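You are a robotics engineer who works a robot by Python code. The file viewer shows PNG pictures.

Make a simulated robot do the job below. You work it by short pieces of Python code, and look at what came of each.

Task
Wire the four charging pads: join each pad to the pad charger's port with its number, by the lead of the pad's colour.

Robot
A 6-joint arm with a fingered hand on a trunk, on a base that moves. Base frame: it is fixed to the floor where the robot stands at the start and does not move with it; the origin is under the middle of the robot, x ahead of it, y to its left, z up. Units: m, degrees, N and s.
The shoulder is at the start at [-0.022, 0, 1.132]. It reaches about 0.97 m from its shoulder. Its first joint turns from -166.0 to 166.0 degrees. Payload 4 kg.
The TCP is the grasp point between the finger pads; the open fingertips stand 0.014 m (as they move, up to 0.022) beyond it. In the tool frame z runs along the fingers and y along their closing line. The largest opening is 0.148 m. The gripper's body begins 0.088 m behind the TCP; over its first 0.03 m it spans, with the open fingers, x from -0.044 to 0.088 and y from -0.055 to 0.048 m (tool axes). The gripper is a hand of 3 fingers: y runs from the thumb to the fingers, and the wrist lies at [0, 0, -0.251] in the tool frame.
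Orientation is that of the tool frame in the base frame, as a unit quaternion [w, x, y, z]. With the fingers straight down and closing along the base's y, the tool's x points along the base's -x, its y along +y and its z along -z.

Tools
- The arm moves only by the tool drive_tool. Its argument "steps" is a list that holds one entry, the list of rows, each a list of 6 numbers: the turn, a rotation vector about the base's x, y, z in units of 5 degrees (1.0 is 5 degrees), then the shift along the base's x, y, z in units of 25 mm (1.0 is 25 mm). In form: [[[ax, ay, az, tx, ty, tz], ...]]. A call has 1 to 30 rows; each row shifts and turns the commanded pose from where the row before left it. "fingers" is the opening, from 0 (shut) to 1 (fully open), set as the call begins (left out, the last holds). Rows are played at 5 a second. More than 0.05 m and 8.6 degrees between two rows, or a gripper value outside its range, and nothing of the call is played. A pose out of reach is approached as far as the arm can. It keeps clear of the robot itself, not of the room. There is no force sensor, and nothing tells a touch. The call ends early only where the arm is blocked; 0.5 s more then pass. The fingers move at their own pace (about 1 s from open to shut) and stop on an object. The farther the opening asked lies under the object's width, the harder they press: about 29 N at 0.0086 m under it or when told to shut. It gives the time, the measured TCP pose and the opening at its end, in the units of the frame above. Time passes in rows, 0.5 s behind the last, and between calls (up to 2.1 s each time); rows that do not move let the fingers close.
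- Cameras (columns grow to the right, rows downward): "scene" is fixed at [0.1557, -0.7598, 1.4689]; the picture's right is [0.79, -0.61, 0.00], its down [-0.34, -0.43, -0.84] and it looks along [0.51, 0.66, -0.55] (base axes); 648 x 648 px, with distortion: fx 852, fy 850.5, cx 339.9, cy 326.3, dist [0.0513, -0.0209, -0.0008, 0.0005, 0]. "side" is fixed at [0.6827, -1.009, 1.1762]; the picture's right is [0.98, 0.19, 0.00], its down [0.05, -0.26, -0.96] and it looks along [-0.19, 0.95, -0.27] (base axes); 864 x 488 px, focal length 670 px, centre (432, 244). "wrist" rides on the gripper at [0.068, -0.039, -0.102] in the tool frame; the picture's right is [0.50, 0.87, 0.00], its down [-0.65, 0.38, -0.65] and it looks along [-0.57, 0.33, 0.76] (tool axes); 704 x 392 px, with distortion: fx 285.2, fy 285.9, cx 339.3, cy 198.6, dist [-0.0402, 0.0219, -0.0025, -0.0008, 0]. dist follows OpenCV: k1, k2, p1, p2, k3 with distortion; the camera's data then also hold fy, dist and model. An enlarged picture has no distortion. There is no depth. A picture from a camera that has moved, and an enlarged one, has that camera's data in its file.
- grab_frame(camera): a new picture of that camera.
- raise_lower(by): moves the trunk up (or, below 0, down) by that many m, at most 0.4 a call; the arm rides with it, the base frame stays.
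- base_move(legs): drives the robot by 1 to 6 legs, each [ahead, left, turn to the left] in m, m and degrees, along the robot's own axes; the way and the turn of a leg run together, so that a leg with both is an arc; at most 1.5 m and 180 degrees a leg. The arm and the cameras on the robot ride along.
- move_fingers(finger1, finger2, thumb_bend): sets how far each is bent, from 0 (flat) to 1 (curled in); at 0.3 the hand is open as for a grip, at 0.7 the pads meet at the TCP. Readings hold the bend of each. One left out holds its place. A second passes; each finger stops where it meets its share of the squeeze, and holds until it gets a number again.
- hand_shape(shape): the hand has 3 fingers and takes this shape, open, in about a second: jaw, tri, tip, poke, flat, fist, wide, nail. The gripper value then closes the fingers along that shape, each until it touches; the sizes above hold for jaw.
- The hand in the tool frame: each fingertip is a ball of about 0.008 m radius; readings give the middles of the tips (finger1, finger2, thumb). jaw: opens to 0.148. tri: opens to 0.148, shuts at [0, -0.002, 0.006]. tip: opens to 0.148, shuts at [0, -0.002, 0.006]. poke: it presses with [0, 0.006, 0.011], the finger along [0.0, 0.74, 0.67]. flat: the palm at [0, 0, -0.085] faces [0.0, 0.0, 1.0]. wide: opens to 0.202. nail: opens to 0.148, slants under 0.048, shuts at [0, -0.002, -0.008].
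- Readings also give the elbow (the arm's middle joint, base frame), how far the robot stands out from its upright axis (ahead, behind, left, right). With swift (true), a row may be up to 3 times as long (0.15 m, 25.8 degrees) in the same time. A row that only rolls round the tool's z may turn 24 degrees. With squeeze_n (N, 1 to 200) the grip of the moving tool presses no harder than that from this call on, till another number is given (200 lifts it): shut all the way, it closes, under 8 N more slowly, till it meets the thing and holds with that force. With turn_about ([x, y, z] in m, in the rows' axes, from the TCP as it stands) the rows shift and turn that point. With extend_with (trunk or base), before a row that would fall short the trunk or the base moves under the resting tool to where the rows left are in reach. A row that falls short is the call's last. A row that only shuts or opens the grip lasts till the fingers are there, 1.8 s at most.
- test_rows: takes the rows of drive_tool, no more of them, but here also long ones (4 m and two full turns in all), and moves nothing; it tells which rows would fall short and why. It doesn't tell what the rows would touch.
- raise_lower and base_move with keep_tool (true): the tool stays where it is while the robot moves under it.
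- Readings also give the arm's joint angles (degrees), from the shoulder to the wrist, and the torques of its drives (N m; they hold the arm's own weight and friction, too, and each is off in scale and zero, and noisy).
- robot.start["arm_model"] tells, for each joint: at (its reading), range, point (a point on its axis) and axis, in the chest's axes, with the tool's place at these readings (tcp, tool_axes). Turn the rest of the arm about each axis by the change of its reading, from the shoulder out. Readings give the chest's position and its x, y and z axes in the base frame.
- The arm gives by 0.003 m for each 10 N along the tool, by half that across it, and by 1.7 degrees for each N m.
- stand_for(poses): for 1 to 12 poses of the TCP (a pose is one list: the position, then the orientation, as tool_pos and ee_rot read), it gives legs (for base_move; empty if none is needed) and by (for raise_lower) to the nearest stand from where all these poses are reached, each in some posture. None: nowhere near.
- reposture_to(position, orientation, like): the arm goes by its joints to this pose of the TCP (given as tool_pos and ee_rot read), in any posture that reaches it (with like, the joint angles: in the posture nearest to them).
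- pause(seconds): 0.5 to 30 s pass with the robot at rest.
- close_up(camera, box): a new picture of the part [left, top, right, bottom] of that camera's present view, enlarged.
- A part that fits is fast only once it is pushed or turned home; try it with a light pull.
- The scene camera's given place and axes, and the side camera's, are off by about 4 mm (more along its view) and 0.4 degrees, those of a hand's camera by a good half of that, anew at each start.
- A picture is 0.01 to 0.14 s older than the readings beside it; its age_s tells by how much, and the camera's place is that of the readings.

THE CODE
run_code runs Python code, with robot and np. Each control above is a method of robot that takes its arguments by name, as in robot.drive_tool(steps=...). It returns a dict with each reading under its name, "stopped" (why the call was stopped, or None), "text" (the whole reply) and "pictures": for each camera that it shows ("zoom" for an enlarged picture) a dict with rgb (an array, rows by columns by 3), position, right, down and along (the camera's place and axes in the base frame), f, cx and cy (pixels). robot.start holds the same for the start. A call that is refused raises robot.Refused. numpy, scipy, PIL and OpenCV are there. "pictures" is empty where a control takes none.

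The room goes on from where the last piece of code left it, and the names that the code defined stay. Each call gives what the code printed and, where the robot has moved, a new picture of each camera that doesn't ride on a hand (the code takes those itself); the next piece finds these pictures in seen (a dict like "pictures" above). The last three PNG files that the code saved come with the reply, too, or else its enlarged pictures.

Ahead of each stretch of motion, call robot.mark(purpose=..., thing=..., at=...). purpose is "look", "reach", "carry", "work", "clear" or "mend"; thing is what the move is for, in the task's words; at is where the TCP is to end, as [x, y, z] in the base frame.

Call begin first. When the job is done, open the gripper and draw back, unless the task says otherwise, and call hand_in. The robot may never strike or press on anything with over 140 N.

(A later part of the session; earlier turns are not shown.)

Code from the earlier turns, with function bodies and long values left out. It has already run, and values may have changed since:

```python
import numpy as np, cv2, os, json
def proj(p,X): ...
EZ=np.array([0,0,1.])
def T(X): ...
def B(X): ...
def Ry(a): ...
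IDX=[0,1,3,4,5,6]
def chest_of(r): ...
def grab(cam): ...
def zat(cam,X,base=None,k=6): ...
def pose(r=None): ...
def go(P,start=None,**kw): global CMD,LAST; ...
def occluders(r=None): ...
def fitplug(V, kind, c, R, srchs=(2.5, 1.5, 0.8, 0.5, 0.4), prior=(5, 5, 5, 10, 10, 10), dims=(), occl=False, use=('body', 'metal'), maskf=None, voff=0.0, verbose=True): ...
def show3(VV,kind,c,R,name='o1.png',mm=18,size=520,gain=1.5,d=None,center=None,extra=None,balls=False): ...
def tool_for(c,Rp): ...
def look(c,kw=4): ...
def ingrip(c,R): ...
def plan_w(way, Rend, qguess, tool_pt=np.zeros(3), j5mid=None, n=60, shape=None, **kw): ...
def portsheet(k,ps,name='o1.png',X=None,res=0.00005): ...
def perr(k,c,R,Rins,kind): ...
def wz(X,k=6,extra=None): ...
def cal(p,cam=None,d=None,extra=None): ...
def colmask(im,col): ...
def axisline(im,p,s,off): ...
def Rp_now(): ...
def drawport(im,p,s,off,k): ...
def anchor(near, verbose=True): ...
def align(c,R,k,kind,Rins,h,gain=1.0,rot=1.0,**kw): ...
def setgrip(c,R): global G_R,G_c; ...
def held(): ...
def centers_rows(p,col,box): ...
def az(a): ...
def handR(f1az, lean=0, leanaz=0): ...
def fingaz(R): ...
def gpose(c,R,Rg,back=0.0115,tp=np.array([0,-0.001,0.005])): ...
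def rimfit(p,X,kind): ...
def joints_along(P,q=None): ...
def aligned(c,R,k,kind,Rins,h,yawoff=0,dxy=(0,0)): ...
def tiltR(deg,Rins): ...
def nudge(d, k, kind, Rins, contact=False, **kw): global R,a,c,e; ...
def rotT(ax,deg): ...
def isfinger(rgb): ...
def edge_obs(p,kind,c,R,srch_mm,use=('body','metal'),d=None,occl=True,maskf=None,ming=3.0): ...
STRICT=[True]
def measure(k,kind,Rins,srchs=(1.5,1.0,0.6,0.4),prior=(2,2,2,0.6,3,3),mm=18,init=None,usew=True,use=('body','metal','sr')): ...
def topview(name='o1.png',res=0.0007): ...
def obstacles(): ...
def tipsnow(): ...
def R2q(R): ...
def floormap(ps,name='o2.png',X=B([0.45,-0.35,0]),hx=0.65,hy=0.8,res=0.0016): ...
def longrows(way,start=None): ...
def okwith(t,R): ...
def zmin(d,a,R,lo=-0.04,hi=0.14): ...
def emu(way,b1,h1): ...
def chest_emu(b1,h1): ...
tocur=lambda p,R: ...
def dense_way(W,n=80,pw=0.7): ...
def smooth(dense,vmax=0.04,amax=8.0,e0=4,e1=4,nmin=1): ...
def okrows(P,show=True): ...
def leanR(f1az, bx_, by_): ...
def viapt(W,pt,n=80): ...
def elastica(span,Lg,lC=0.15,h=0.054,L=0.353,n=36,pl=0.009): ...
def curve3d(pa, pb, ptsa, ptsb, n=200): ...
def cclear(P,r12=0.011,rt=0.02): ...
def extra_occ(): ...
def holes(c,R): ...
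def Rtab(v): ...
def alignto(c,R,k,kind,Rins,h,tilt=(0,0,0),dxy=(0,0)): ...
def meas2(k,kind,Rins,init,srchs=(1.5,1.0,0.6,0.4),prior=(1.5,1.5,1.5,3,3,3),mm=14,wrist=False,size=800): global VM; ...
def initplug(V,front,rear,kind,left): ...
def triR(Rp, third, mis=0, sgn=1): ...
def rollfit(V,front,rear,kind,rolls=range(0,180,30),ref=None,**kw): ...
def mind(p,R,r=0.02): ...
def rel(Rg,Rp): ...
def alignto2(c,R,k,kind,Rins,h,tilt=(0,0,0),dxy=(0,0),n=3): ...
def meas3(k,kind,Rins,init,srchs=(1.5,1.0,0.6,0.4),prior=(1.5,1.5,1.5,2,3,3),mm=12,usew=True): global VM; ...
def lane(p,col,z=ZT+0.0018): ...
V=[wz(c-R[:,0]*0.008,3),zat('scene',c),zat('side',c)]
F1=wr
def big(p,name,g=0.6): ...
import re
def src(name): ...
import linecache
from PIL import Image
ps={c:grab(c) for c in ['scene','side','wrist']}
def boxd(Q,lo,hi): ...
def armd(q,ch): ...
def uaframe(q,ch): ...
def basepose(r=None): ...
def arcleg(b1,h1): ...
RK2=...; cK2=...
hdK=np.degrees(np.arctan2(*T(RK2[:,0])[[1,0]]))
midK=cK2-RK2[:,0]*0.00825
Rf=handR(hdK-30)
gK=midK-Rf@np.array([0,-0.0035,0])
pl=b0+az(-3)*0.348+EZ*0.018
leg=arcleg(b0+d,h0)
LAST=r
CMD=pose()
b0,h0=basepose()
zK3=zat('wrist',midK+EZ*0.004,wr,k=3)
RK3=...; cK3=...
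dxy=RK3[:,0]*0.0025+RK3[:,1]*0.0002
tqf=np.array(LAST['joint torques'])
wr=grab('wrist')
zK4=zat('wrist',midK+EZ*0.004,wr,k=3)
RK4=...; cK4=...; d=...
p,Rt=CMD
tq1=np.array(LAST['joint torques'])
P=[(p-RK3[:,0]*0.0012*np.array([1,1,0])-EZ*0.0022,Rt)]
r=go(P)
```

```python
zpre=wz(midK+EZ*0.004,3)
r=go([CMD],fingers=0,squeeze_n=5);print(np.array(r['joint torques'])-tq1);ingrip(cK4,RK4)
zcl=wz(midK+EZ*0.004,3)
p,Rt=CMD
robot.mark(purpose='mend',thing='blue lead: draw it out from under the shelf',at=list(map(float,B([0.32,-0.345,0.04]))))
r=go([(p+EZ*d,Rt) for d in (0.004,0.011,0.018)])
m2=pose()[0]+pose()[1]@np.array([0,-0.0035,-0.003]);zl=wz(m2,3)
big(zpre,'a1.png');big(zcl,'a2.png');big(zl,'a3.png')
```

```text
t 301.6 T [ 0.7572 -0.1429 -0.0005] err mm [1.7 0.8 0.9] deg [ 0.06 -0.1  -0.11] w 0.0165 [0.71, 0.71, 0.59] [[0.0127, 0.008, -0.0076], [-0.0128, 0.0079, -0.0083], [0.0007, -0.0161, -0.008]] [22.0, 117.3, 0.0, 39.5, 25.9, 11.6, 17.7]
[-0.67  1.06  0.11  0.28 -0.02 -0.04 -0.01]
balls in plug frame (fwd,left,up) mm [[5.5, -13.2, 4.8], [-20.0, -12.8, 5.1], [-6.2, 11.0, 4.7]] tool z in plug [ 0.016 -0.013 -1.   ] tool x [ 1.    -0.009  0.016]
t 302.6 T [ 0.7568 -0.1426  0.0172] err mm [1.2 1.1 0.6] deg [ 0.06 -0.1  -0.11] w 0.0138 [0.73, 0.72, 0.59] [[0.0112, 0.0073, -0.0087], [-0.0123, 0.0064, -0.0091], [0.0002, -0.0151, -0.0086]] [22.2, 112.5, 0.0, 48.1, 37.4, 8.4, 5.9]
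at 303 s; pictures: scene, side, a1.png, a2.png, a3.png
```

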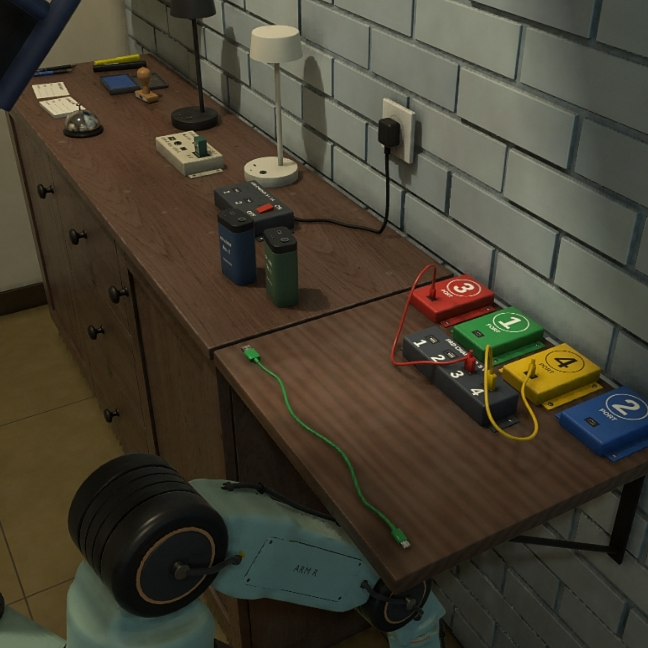

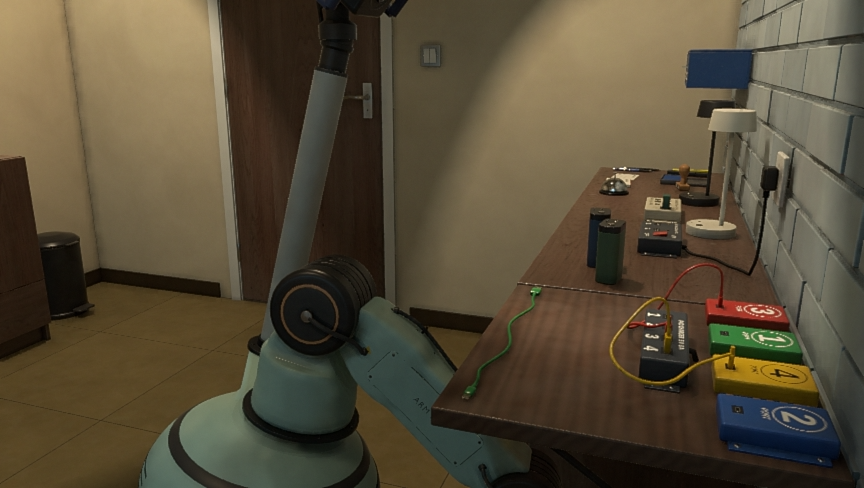

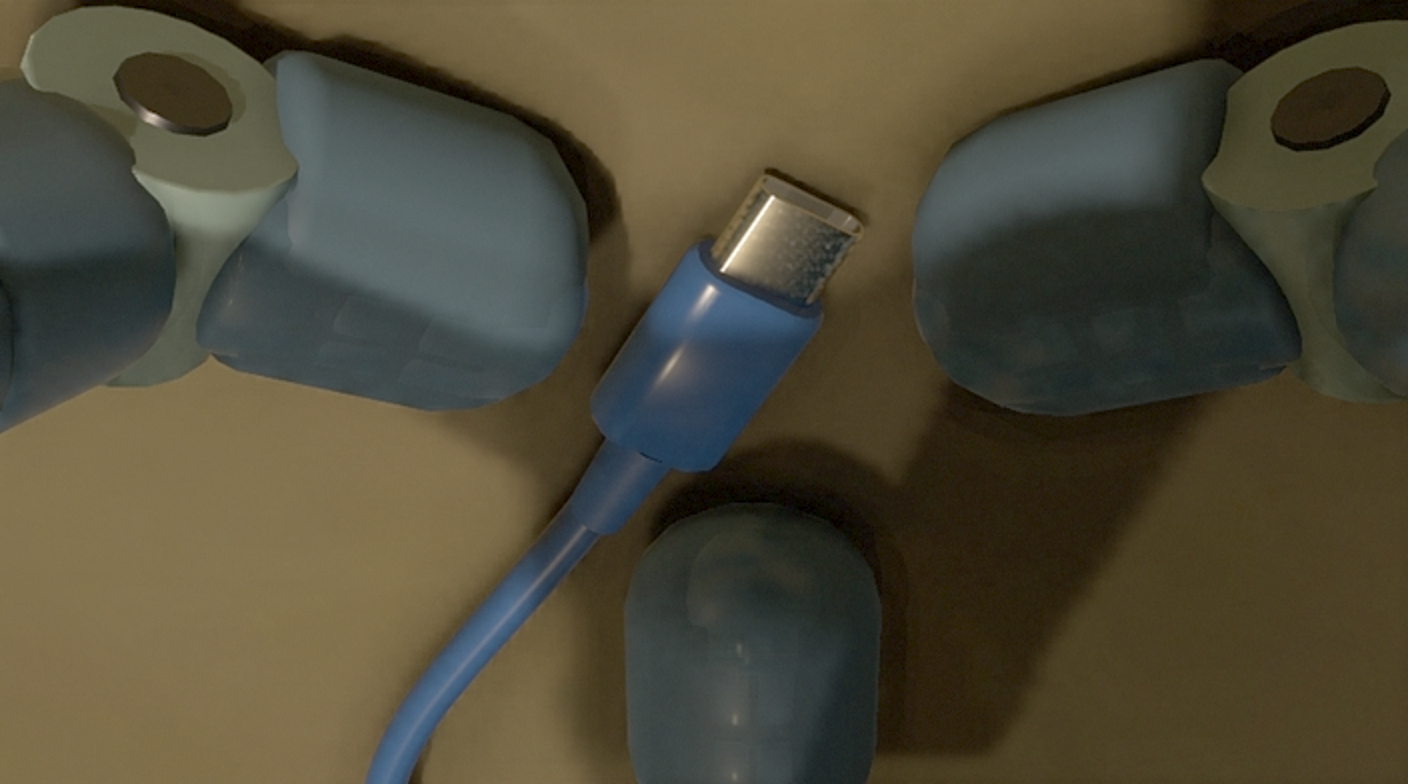

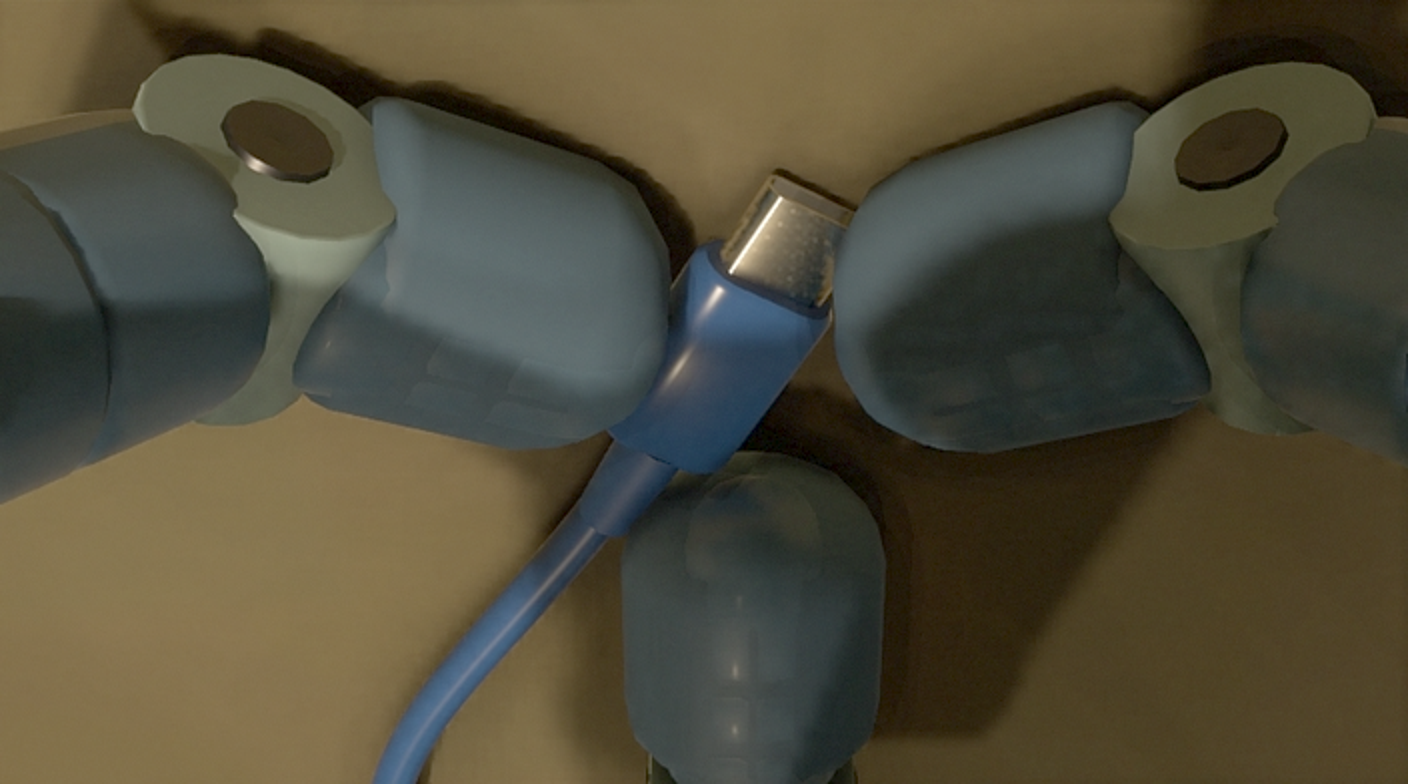

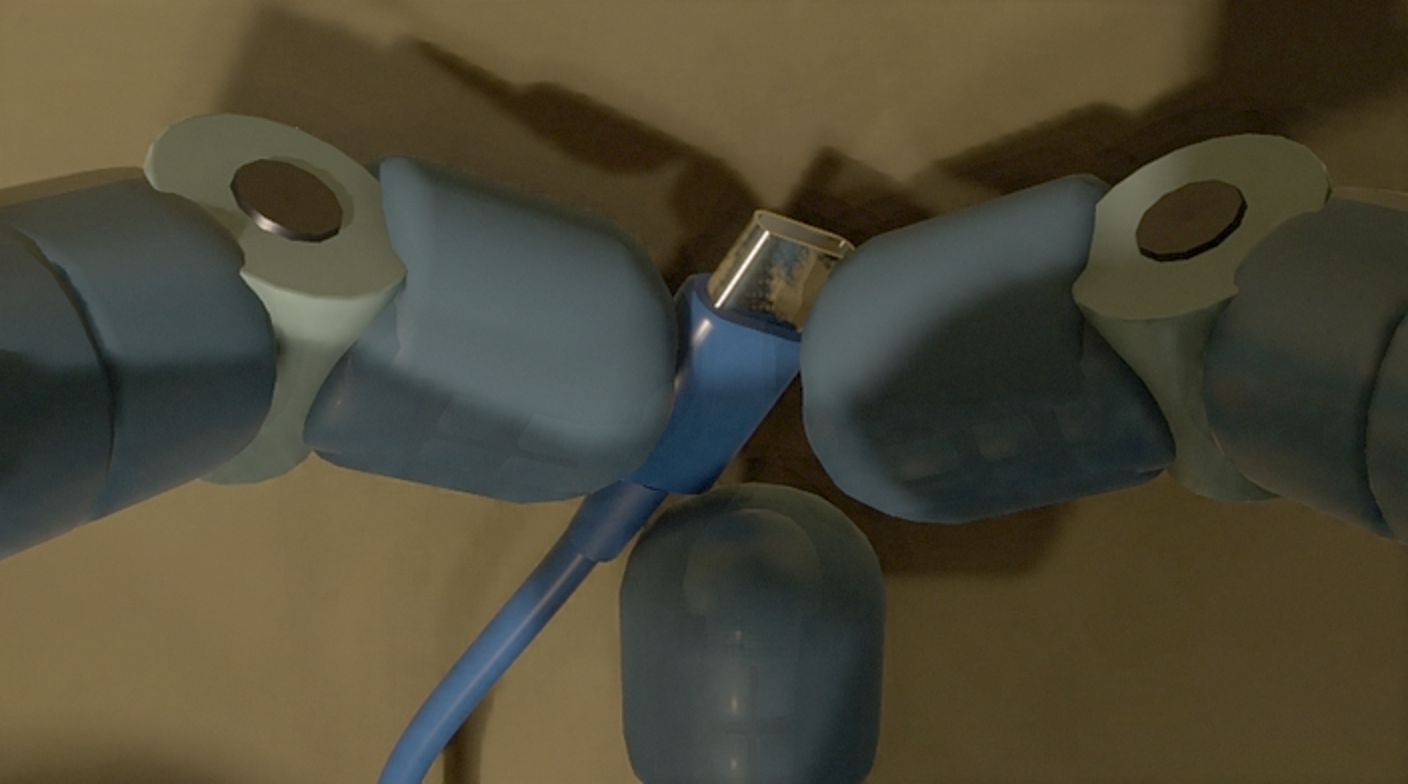

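```python
p,Rt=pose()
STRICT[0]=False
c5,R5,d,VV=fitplug([zl],'C',p+Rt@np.array([0.0075,-0.0035,-0.003]),Rt@np.diag([1,-1,-1.])@Ry(-8),occl=occluders(),srchs=(2,1.5,1.0,0.6,0.4),prior=(2,2,1,10,10,10),use=('body','metal','sr'));STRICT[0]=True
ingrip(c5,R5);gK5=((c5-p)@Rt,Rt.T@R5);print('pin in tool',(c5-R5[:,0]*0.0165-p)@Rt)
show3([zl],'C',c5,R5,mm=30,size=700,gain=2.0,name='a1.png',balls=True)
b0,h0=basepose();leg=arcleg(B([0.322,-0.108,0]),h0);print(leg)
r=robot.base_move(legs=[leg]);LAST=r;CMD=pose();b0,h0=basepose();print(T(b0),h0+8.25,T(CMD[0]),r['width'],r['stopped'])
wr=grab('wrist');big(wr,'a2.png')
```

```text
fit [ 0.7582 -0.1341  0.0192] fwd [0.565 0.825 0.003] left [-0.794  0.542  0.275] n [117] sd [0.38 0.2  0.49 0.87 0.47 0.21] {} voff []
balls in plug frame (fwd,left,up) mm [[3.3, -9.0, 9.5], [-20.2, -7.4, 9.7], [-7.2, 12.8, 3.3]] tool z in plug [-0.009 -0.273 -0.962] tool x [ 1.    -0.023 -0.003]
pin in tool [-0.0088 -0.0035 -0.0018]
[-0.06369321776931809, 0.05766898305296686, 0.0]
[ 0.3193 -0.1127  0.    ] 29.35 [ 0.6728 -0.1227  0.0169] 0.0132 None
at 304 s; pictures: scene, side, a1.png, a2.png
```

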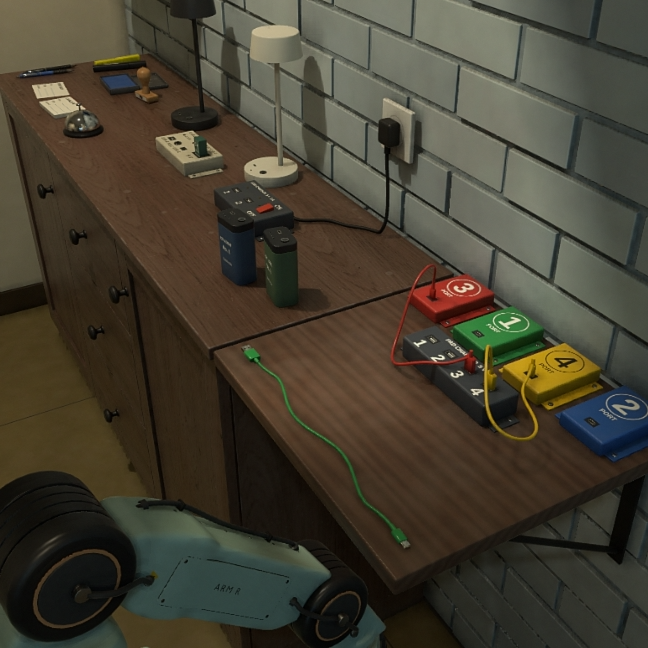

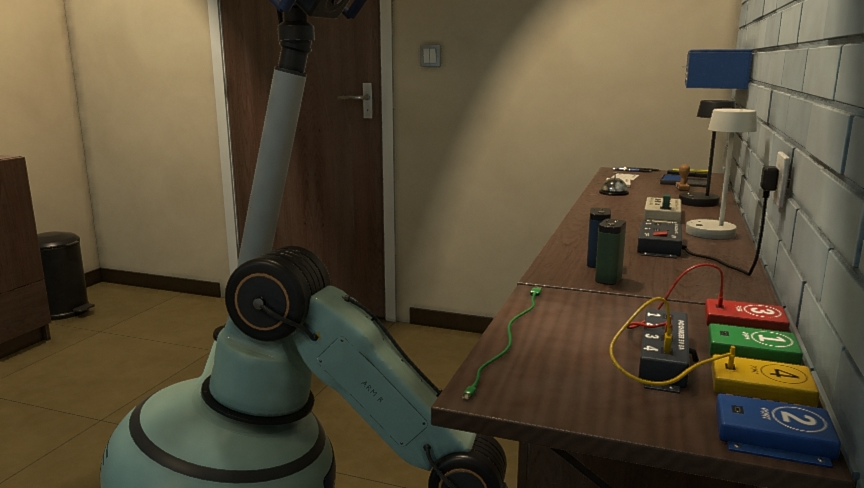

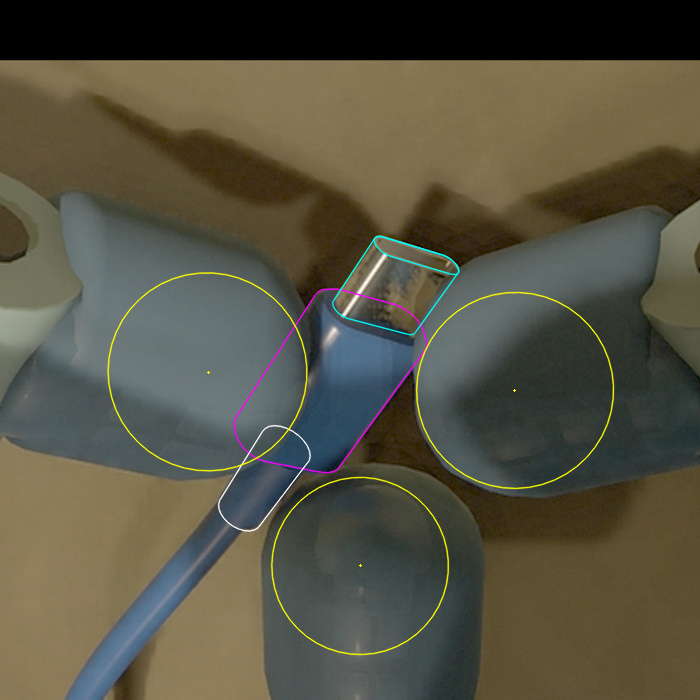

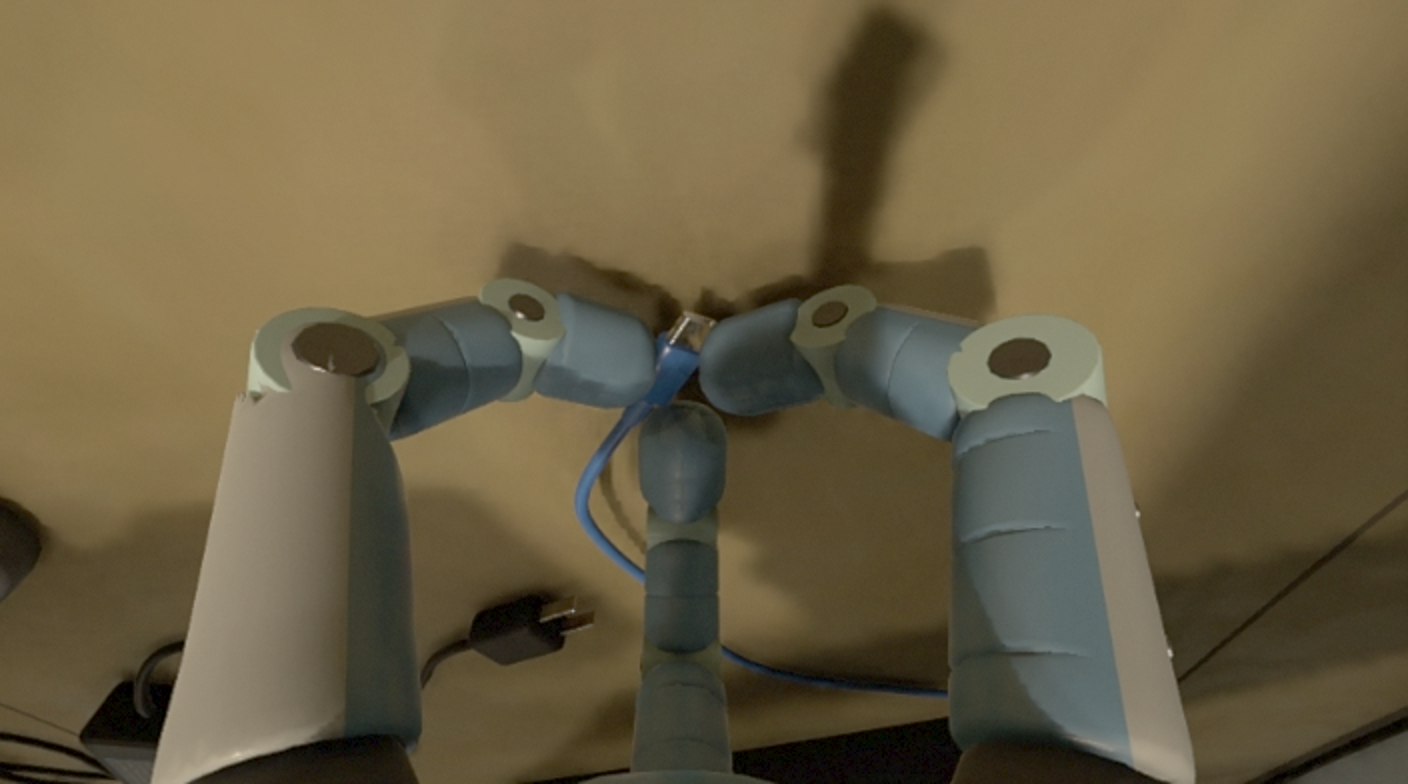

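```python
m2=pose()[0]+pose()[1]@np.array([-0.012,-0.0035,0.002]);zl2=wz(m2,2.5);big(zl2,'a1.png')
big(V[0],'a2.png') if False else None
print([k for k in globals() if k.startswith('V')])
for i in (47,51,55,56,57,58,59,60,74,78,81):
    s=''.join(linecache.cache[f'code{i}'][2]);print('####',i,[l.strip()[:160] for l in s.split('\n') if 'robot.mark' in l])
for i in range(0,223):
    s=''.join(linecache.cache[f'code{i}'][2]) if f'code{i}' in linecache.cache else ''
    L=[re.search(r"purpose='(\w+)',thing=(.*?),at=",l) for l in s.split('\n') if 'robot.mark(' in l]
    if any(L): print(i,[m.groups() for m in L if m])
```

```text
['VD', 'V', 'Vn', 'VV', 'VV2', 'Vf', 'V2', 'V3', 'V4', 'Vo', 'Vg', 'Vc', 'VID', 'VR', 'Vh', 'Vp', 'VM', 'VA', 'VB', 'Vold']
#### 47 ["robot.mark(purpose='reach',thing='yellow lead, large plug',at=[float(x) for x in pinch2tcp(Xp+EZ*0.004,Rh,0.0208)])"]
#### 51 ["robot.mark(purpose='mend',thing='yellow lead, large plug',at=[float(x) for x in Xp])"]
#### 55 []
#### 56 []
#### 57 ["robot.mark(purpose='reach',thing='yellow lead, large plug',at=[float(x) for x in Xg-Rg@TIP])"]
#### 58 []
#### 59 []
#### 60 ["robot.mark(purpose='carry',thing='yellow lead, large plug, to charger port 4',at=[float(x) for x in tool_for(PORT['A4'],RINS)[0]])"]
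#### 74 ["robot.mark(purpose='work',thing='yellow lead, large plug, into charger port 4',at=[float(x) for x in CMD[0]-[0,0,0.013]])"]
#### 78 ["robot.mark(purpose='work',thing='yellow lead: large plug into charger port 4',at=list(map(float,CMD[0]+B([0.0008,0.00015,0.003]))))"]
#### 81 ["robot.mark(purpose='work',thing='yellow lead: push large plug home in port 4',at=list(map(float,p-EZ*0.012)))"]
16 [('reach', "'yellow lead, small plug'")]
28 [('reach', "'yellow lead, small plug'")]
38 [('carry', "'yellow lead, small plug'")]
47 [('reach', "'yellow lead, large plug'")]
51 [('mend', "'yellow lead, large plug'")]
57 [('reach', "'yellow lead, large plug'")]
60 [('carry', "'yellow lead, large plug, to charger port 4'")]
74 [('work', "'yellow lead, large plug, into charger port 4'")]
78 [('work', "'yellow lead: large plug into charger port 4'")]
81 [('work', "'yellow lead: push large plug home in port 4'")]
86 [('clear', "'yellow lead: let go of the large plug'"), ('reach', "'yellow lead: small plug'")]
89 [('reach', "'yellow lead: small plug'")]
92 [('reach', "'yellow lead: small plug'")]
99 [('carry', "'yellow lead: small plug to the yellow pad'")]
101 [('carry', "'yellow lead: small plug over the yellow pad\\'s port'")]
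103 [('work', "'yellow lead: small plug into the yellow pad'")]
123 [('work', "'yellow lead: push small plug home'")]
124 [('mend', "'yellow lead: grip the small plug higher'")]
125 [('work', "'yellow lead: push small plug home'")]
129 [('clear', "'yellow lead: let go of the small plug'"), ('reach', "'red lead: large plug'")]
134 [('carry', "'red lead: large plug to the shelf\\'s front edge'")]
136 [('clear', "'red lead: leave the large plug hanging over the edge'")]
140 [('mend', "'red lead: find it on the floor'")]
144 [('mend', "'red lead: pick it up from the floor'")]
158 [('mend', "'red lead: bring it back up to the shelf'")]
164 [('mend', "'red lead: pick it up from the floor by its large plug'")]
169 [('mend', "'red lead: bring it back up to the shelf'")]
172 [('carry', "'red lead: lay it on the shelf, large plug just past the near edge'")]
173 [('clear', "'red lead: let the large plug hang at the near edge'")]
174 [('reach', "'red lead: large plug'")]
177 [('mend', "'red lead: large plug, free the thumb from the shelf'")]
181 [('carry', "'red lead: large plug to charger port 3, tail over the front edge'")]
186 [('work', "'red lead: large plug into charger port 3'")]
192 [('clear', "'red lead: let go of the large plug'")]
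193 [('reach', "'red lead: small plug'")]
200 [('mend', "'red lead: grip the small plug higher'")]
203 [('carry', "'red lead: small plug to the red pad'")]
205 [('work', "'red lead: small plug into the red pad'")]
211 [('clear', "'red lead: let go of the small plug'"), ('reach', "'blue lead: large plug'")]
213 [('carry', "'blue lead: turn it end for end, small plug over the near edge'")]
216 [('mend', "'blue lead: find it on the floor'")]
at 304 s; pictures: a1.png
```

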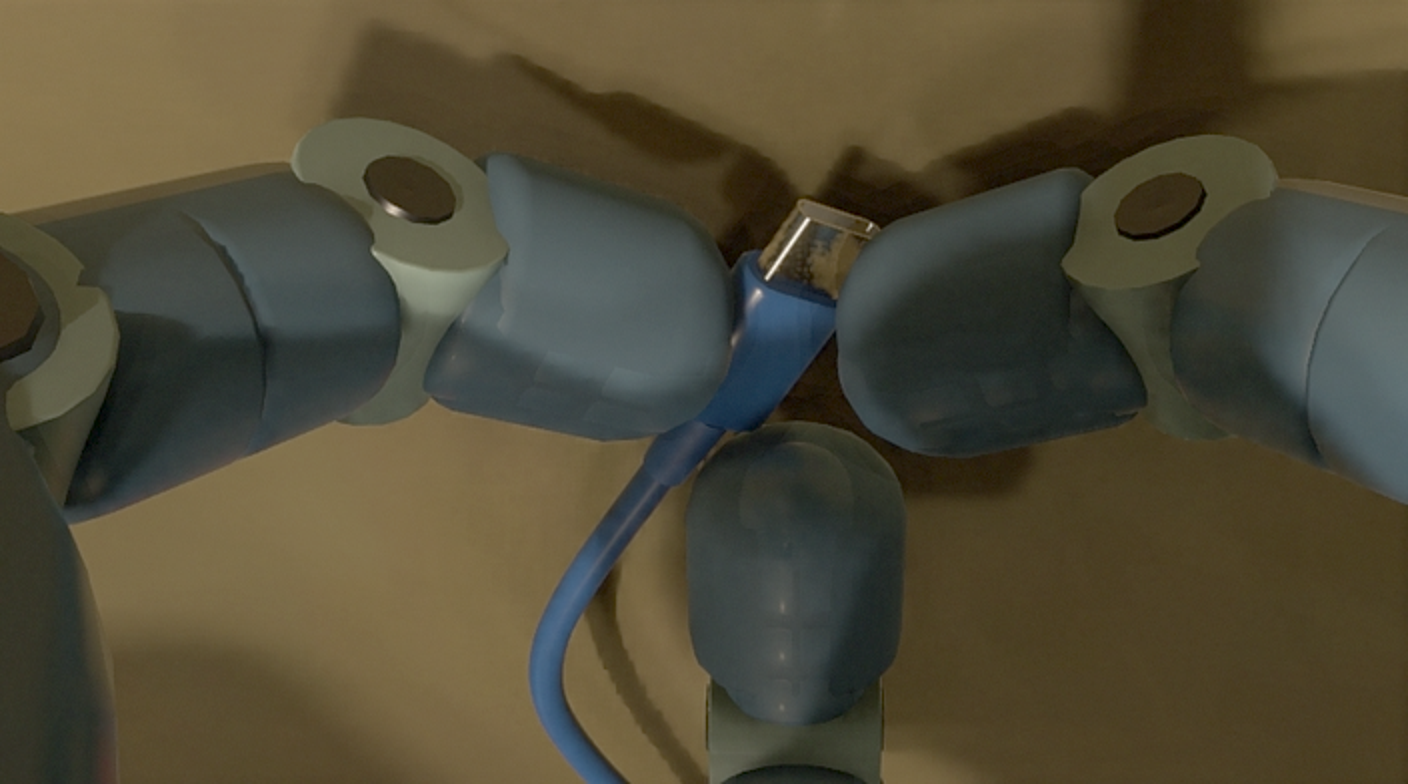

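```python
p,Rt=CMD;PK=np.array([0,-0.0035,-0.002])
R1_=handR(24+66,15,-50)
W=[(p+Rt@PK+B([-0.003,-0.004,0.02]),handR(24+25,8,-35)),(B([0.66,-0.14,0.062]),R1_)]
P=smooth(viapt(W,PK),vmax=0.01,amax=7,e0=1,e1=2);okrows(P);J=joints_along(P);print(J.round())
for q_ in J[[0,len(J)//2,-1]]:
    qq=np.zeros(7);qq[IDX]=q_[:6];print(armd(qq,chest_of(LAST)))
go(P)
wr=grab('wrist');big(wr,'a1.png')
m2=pose()[0]+pose()[1]@np.array([-0.012,-0.0035,0.002]);zl3=wz(m2,2.5);big(zl3,'a2.png')
print(proj(wr,B([0.84,-0.345,0.004]))*2)
```

```text
12 joints min [ 23. 107.  48.  37.  10. -76.   0.] max [ 30. 112.  52.  46.  26.   1.   0.] step 9.0 every row is in reach
[[ 23. 112.  48.  39.  10.   1.   0.]
 [ 23. 111.  48.  39.  12.  -6.   0.]
 [ 24. 111.  48.  37.  15. -11.   0.]
 [ 25. 110.  48.  37.  18. -17.   0.]
 [ 26. 110.  48.  37.  19. -25.   0.]
 [ 26. 109.  49.  39.  20. -33.   0.]
 [ 27. 109.  50.  41.  21. -43.   0.]
 [ 28. 108.  51.  44.  22. -52.   0.]
 [ 29. 108.  52.  45.  23. -61.   0.]
 [ 30. 108.  52.  46.  24. -69.   0.]
 [ 30. 108.  52.  46.  25. -74.   0.]
 [ 30. 107.  52.  46.  26. -76.   0.]]
(array([0.127, 0.17 ]), array([ 0.311, -0.116,  0.853]), array([ 0.596, -0.103,  0.608]), array([ 0.677, -0.125,  0.27 ]))
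(array([0.109, 0.151]), array([ 0.311, -0.116,  0.853]), array([ 0.611, -0.127,  0.627]), array([ 0.702, -0.161,  0.293]))
(array([0.101, 0.142]), array([ 0.311, -0.116,  0.853]), array([ 0.617, -0.145,  0.636]), array([ 0.704, -0.188,  0.302]))
t 307.4 T [ 0.6628 -0.1389  0.0601] err mm [ 0.1 -1.1  0.2] deg [-0.23  0.08  0.22] w 0.0136 [0.72, 0.72, 0.59] [[0.0118, 0.0071, -0.0095], [-0.0115, 0.0056, -0.0083], [-0.0004, -0.0149, -0.0086]] [30.5, 107.6, 0.0, 51.7, 45.5, 26.0, -75.4]
[[496.3079 796.7561]]
at 308 s; pictures: scene, side, a1.png, a2.png
```

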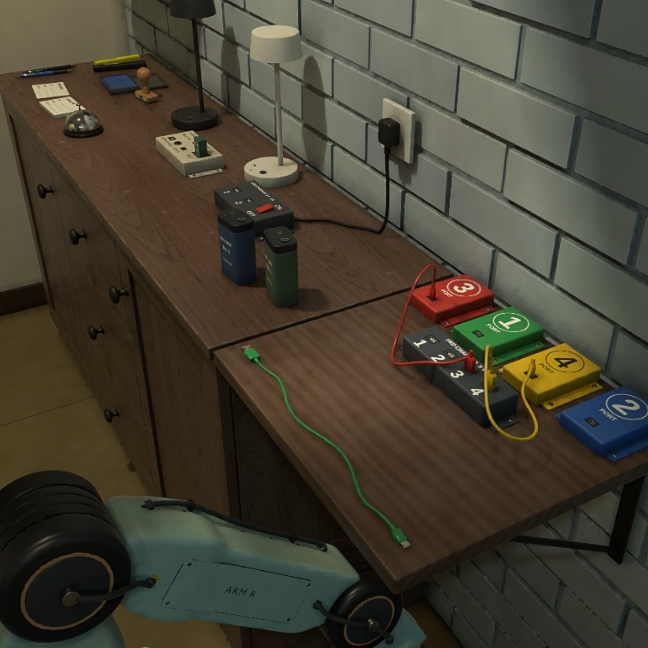

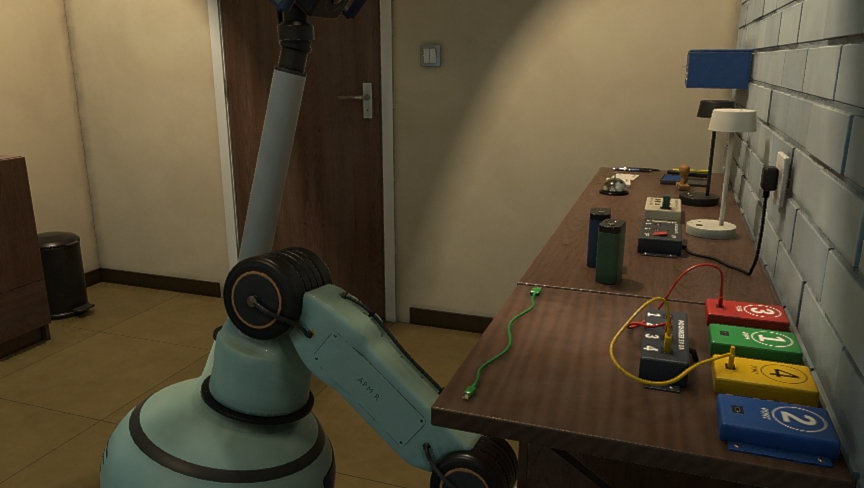

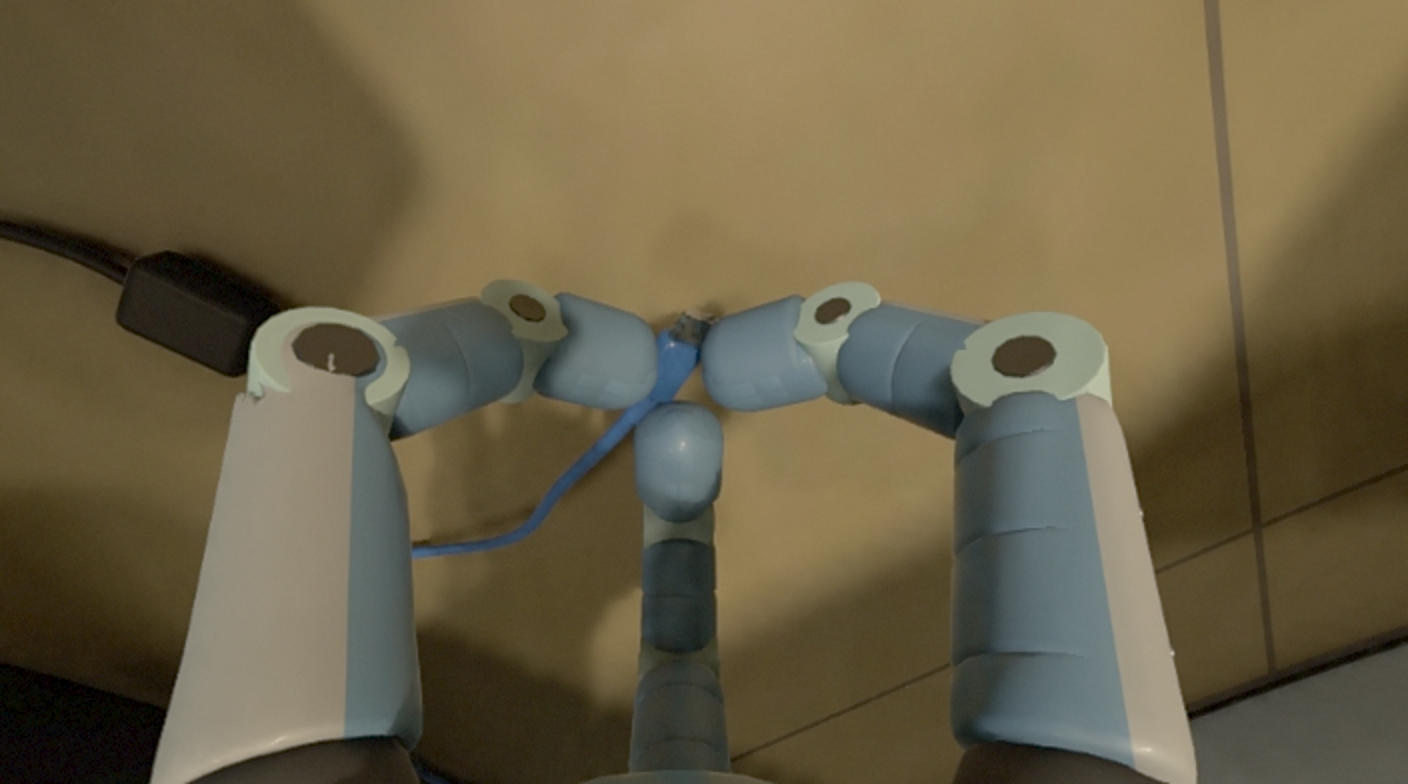

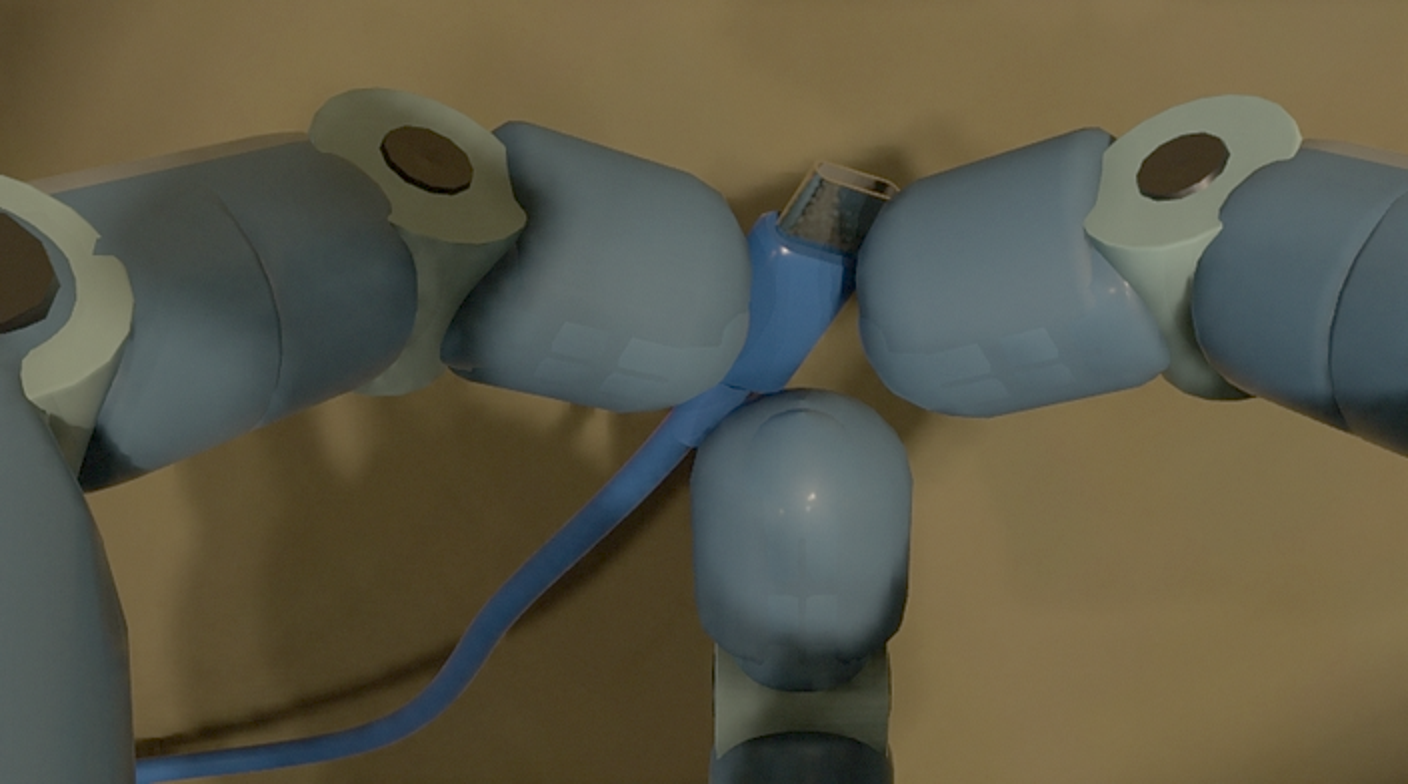

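```python
m2=pose()[0]+pose()[1]@np.array([-0.014,-0.0035,-0.001]);zl4=wz(m2,6);big(zl4,'a1.png',0.5)
Xa=B([0.84,-0.345,0.004]);u,v=proj(F1 if False else ps['wrist'],Xa)[0]
Image.fromarray((255*(ps['wrist']['rgb'][int(v)-30:int(v)+20,int(u)-30:int(u)+30]/255.)**0.5).astype(np.uint8)).resize((960,800),Image.BICUBIC).save('a2.png')
```

```text
at 308 s; pictures: a1.png, a2.png
```

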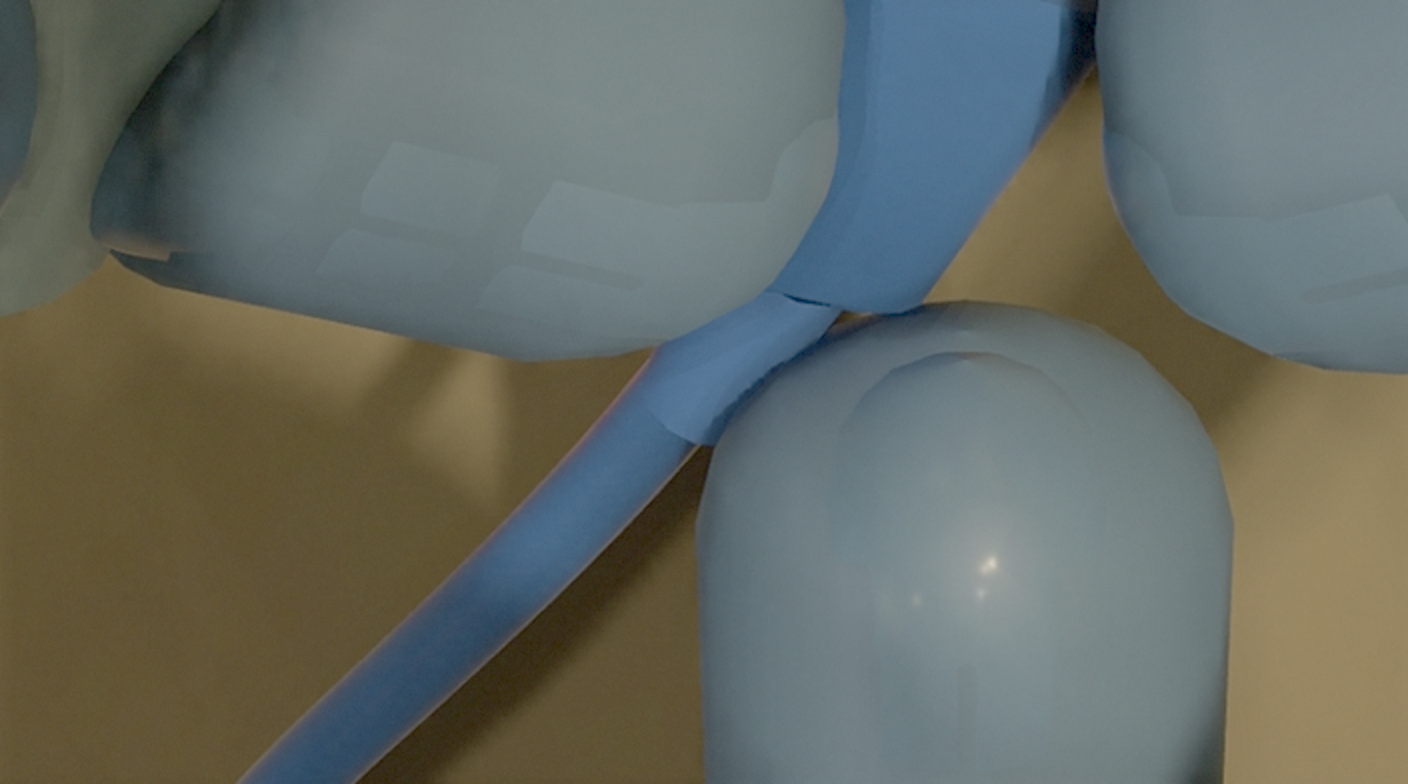

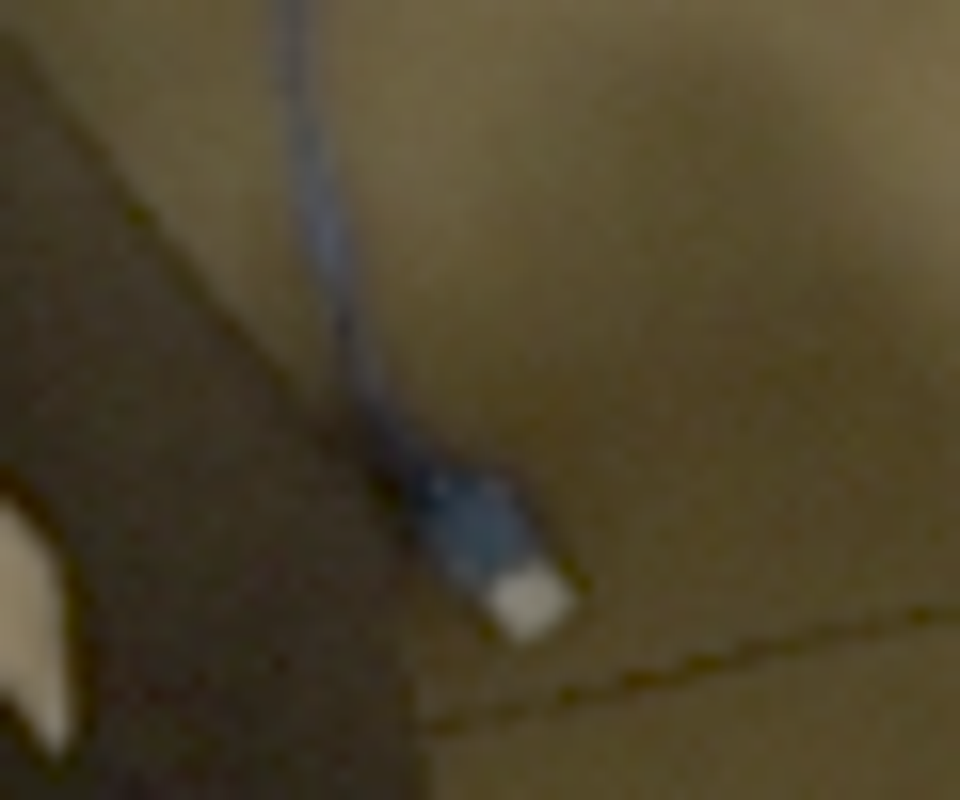

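```python
p,Rt=CMD;PK=np.array([-0.0088,-0.0035,-0.0018])
W=[(B([0.658,-0.158,0.08]),handR(155,10,-15))]
P=smooth(viapt(W,PK),vmax=0.01,amax=7.5,e0=1,e1=2);okrows(P);J=joints_along(P);print(J.round()[-1])
qq=np.zeros(7);qq[IDX]=J[-1][:6];print(armd(qq,chest_of(LAST)))
go(P)
wr=grab('wrist');big(wr,'a1.png')
m2=pose()[0]+pose()[1]@np.array([-0.012,-0.0035,0.002]);zl3=wz(m2,2.5);big(zl3,'a2.png')
```

```text
11 joints min [  28.  101.   52.   38.   15. -132.    0.] max [ 30. 107.  64.  45.  26. -78.   0.] step 7.0 every row is in reach
[  28.  101.   64.   39.   15. -132.    0.]
(array([0.073, 0.11 ]), array([ 0.31 , -0.116,  0.853]), array([ 0.638, -0.128,  0.668]), array([ 0.691, -0.167,  0.327]))
t 310.2 T [ 0.6488 -0.156   0.0798] err mm [ 0.  -0.8 -0.1] deg [-0.01  0.1   0.15] w 0.0135 [0.72, 0.73, 0.59] [[0.0131, 0.0067, -0.0091], [-0.0108, 0.0061, -0.0094], [-0.0004, -0.0149, -0.0086]] [28.3, 101.2, 0.0, 64.2, 38.6, 15.1, -132.6]
at 310 s; pictures: scene, side, a1.png, a2.png
```

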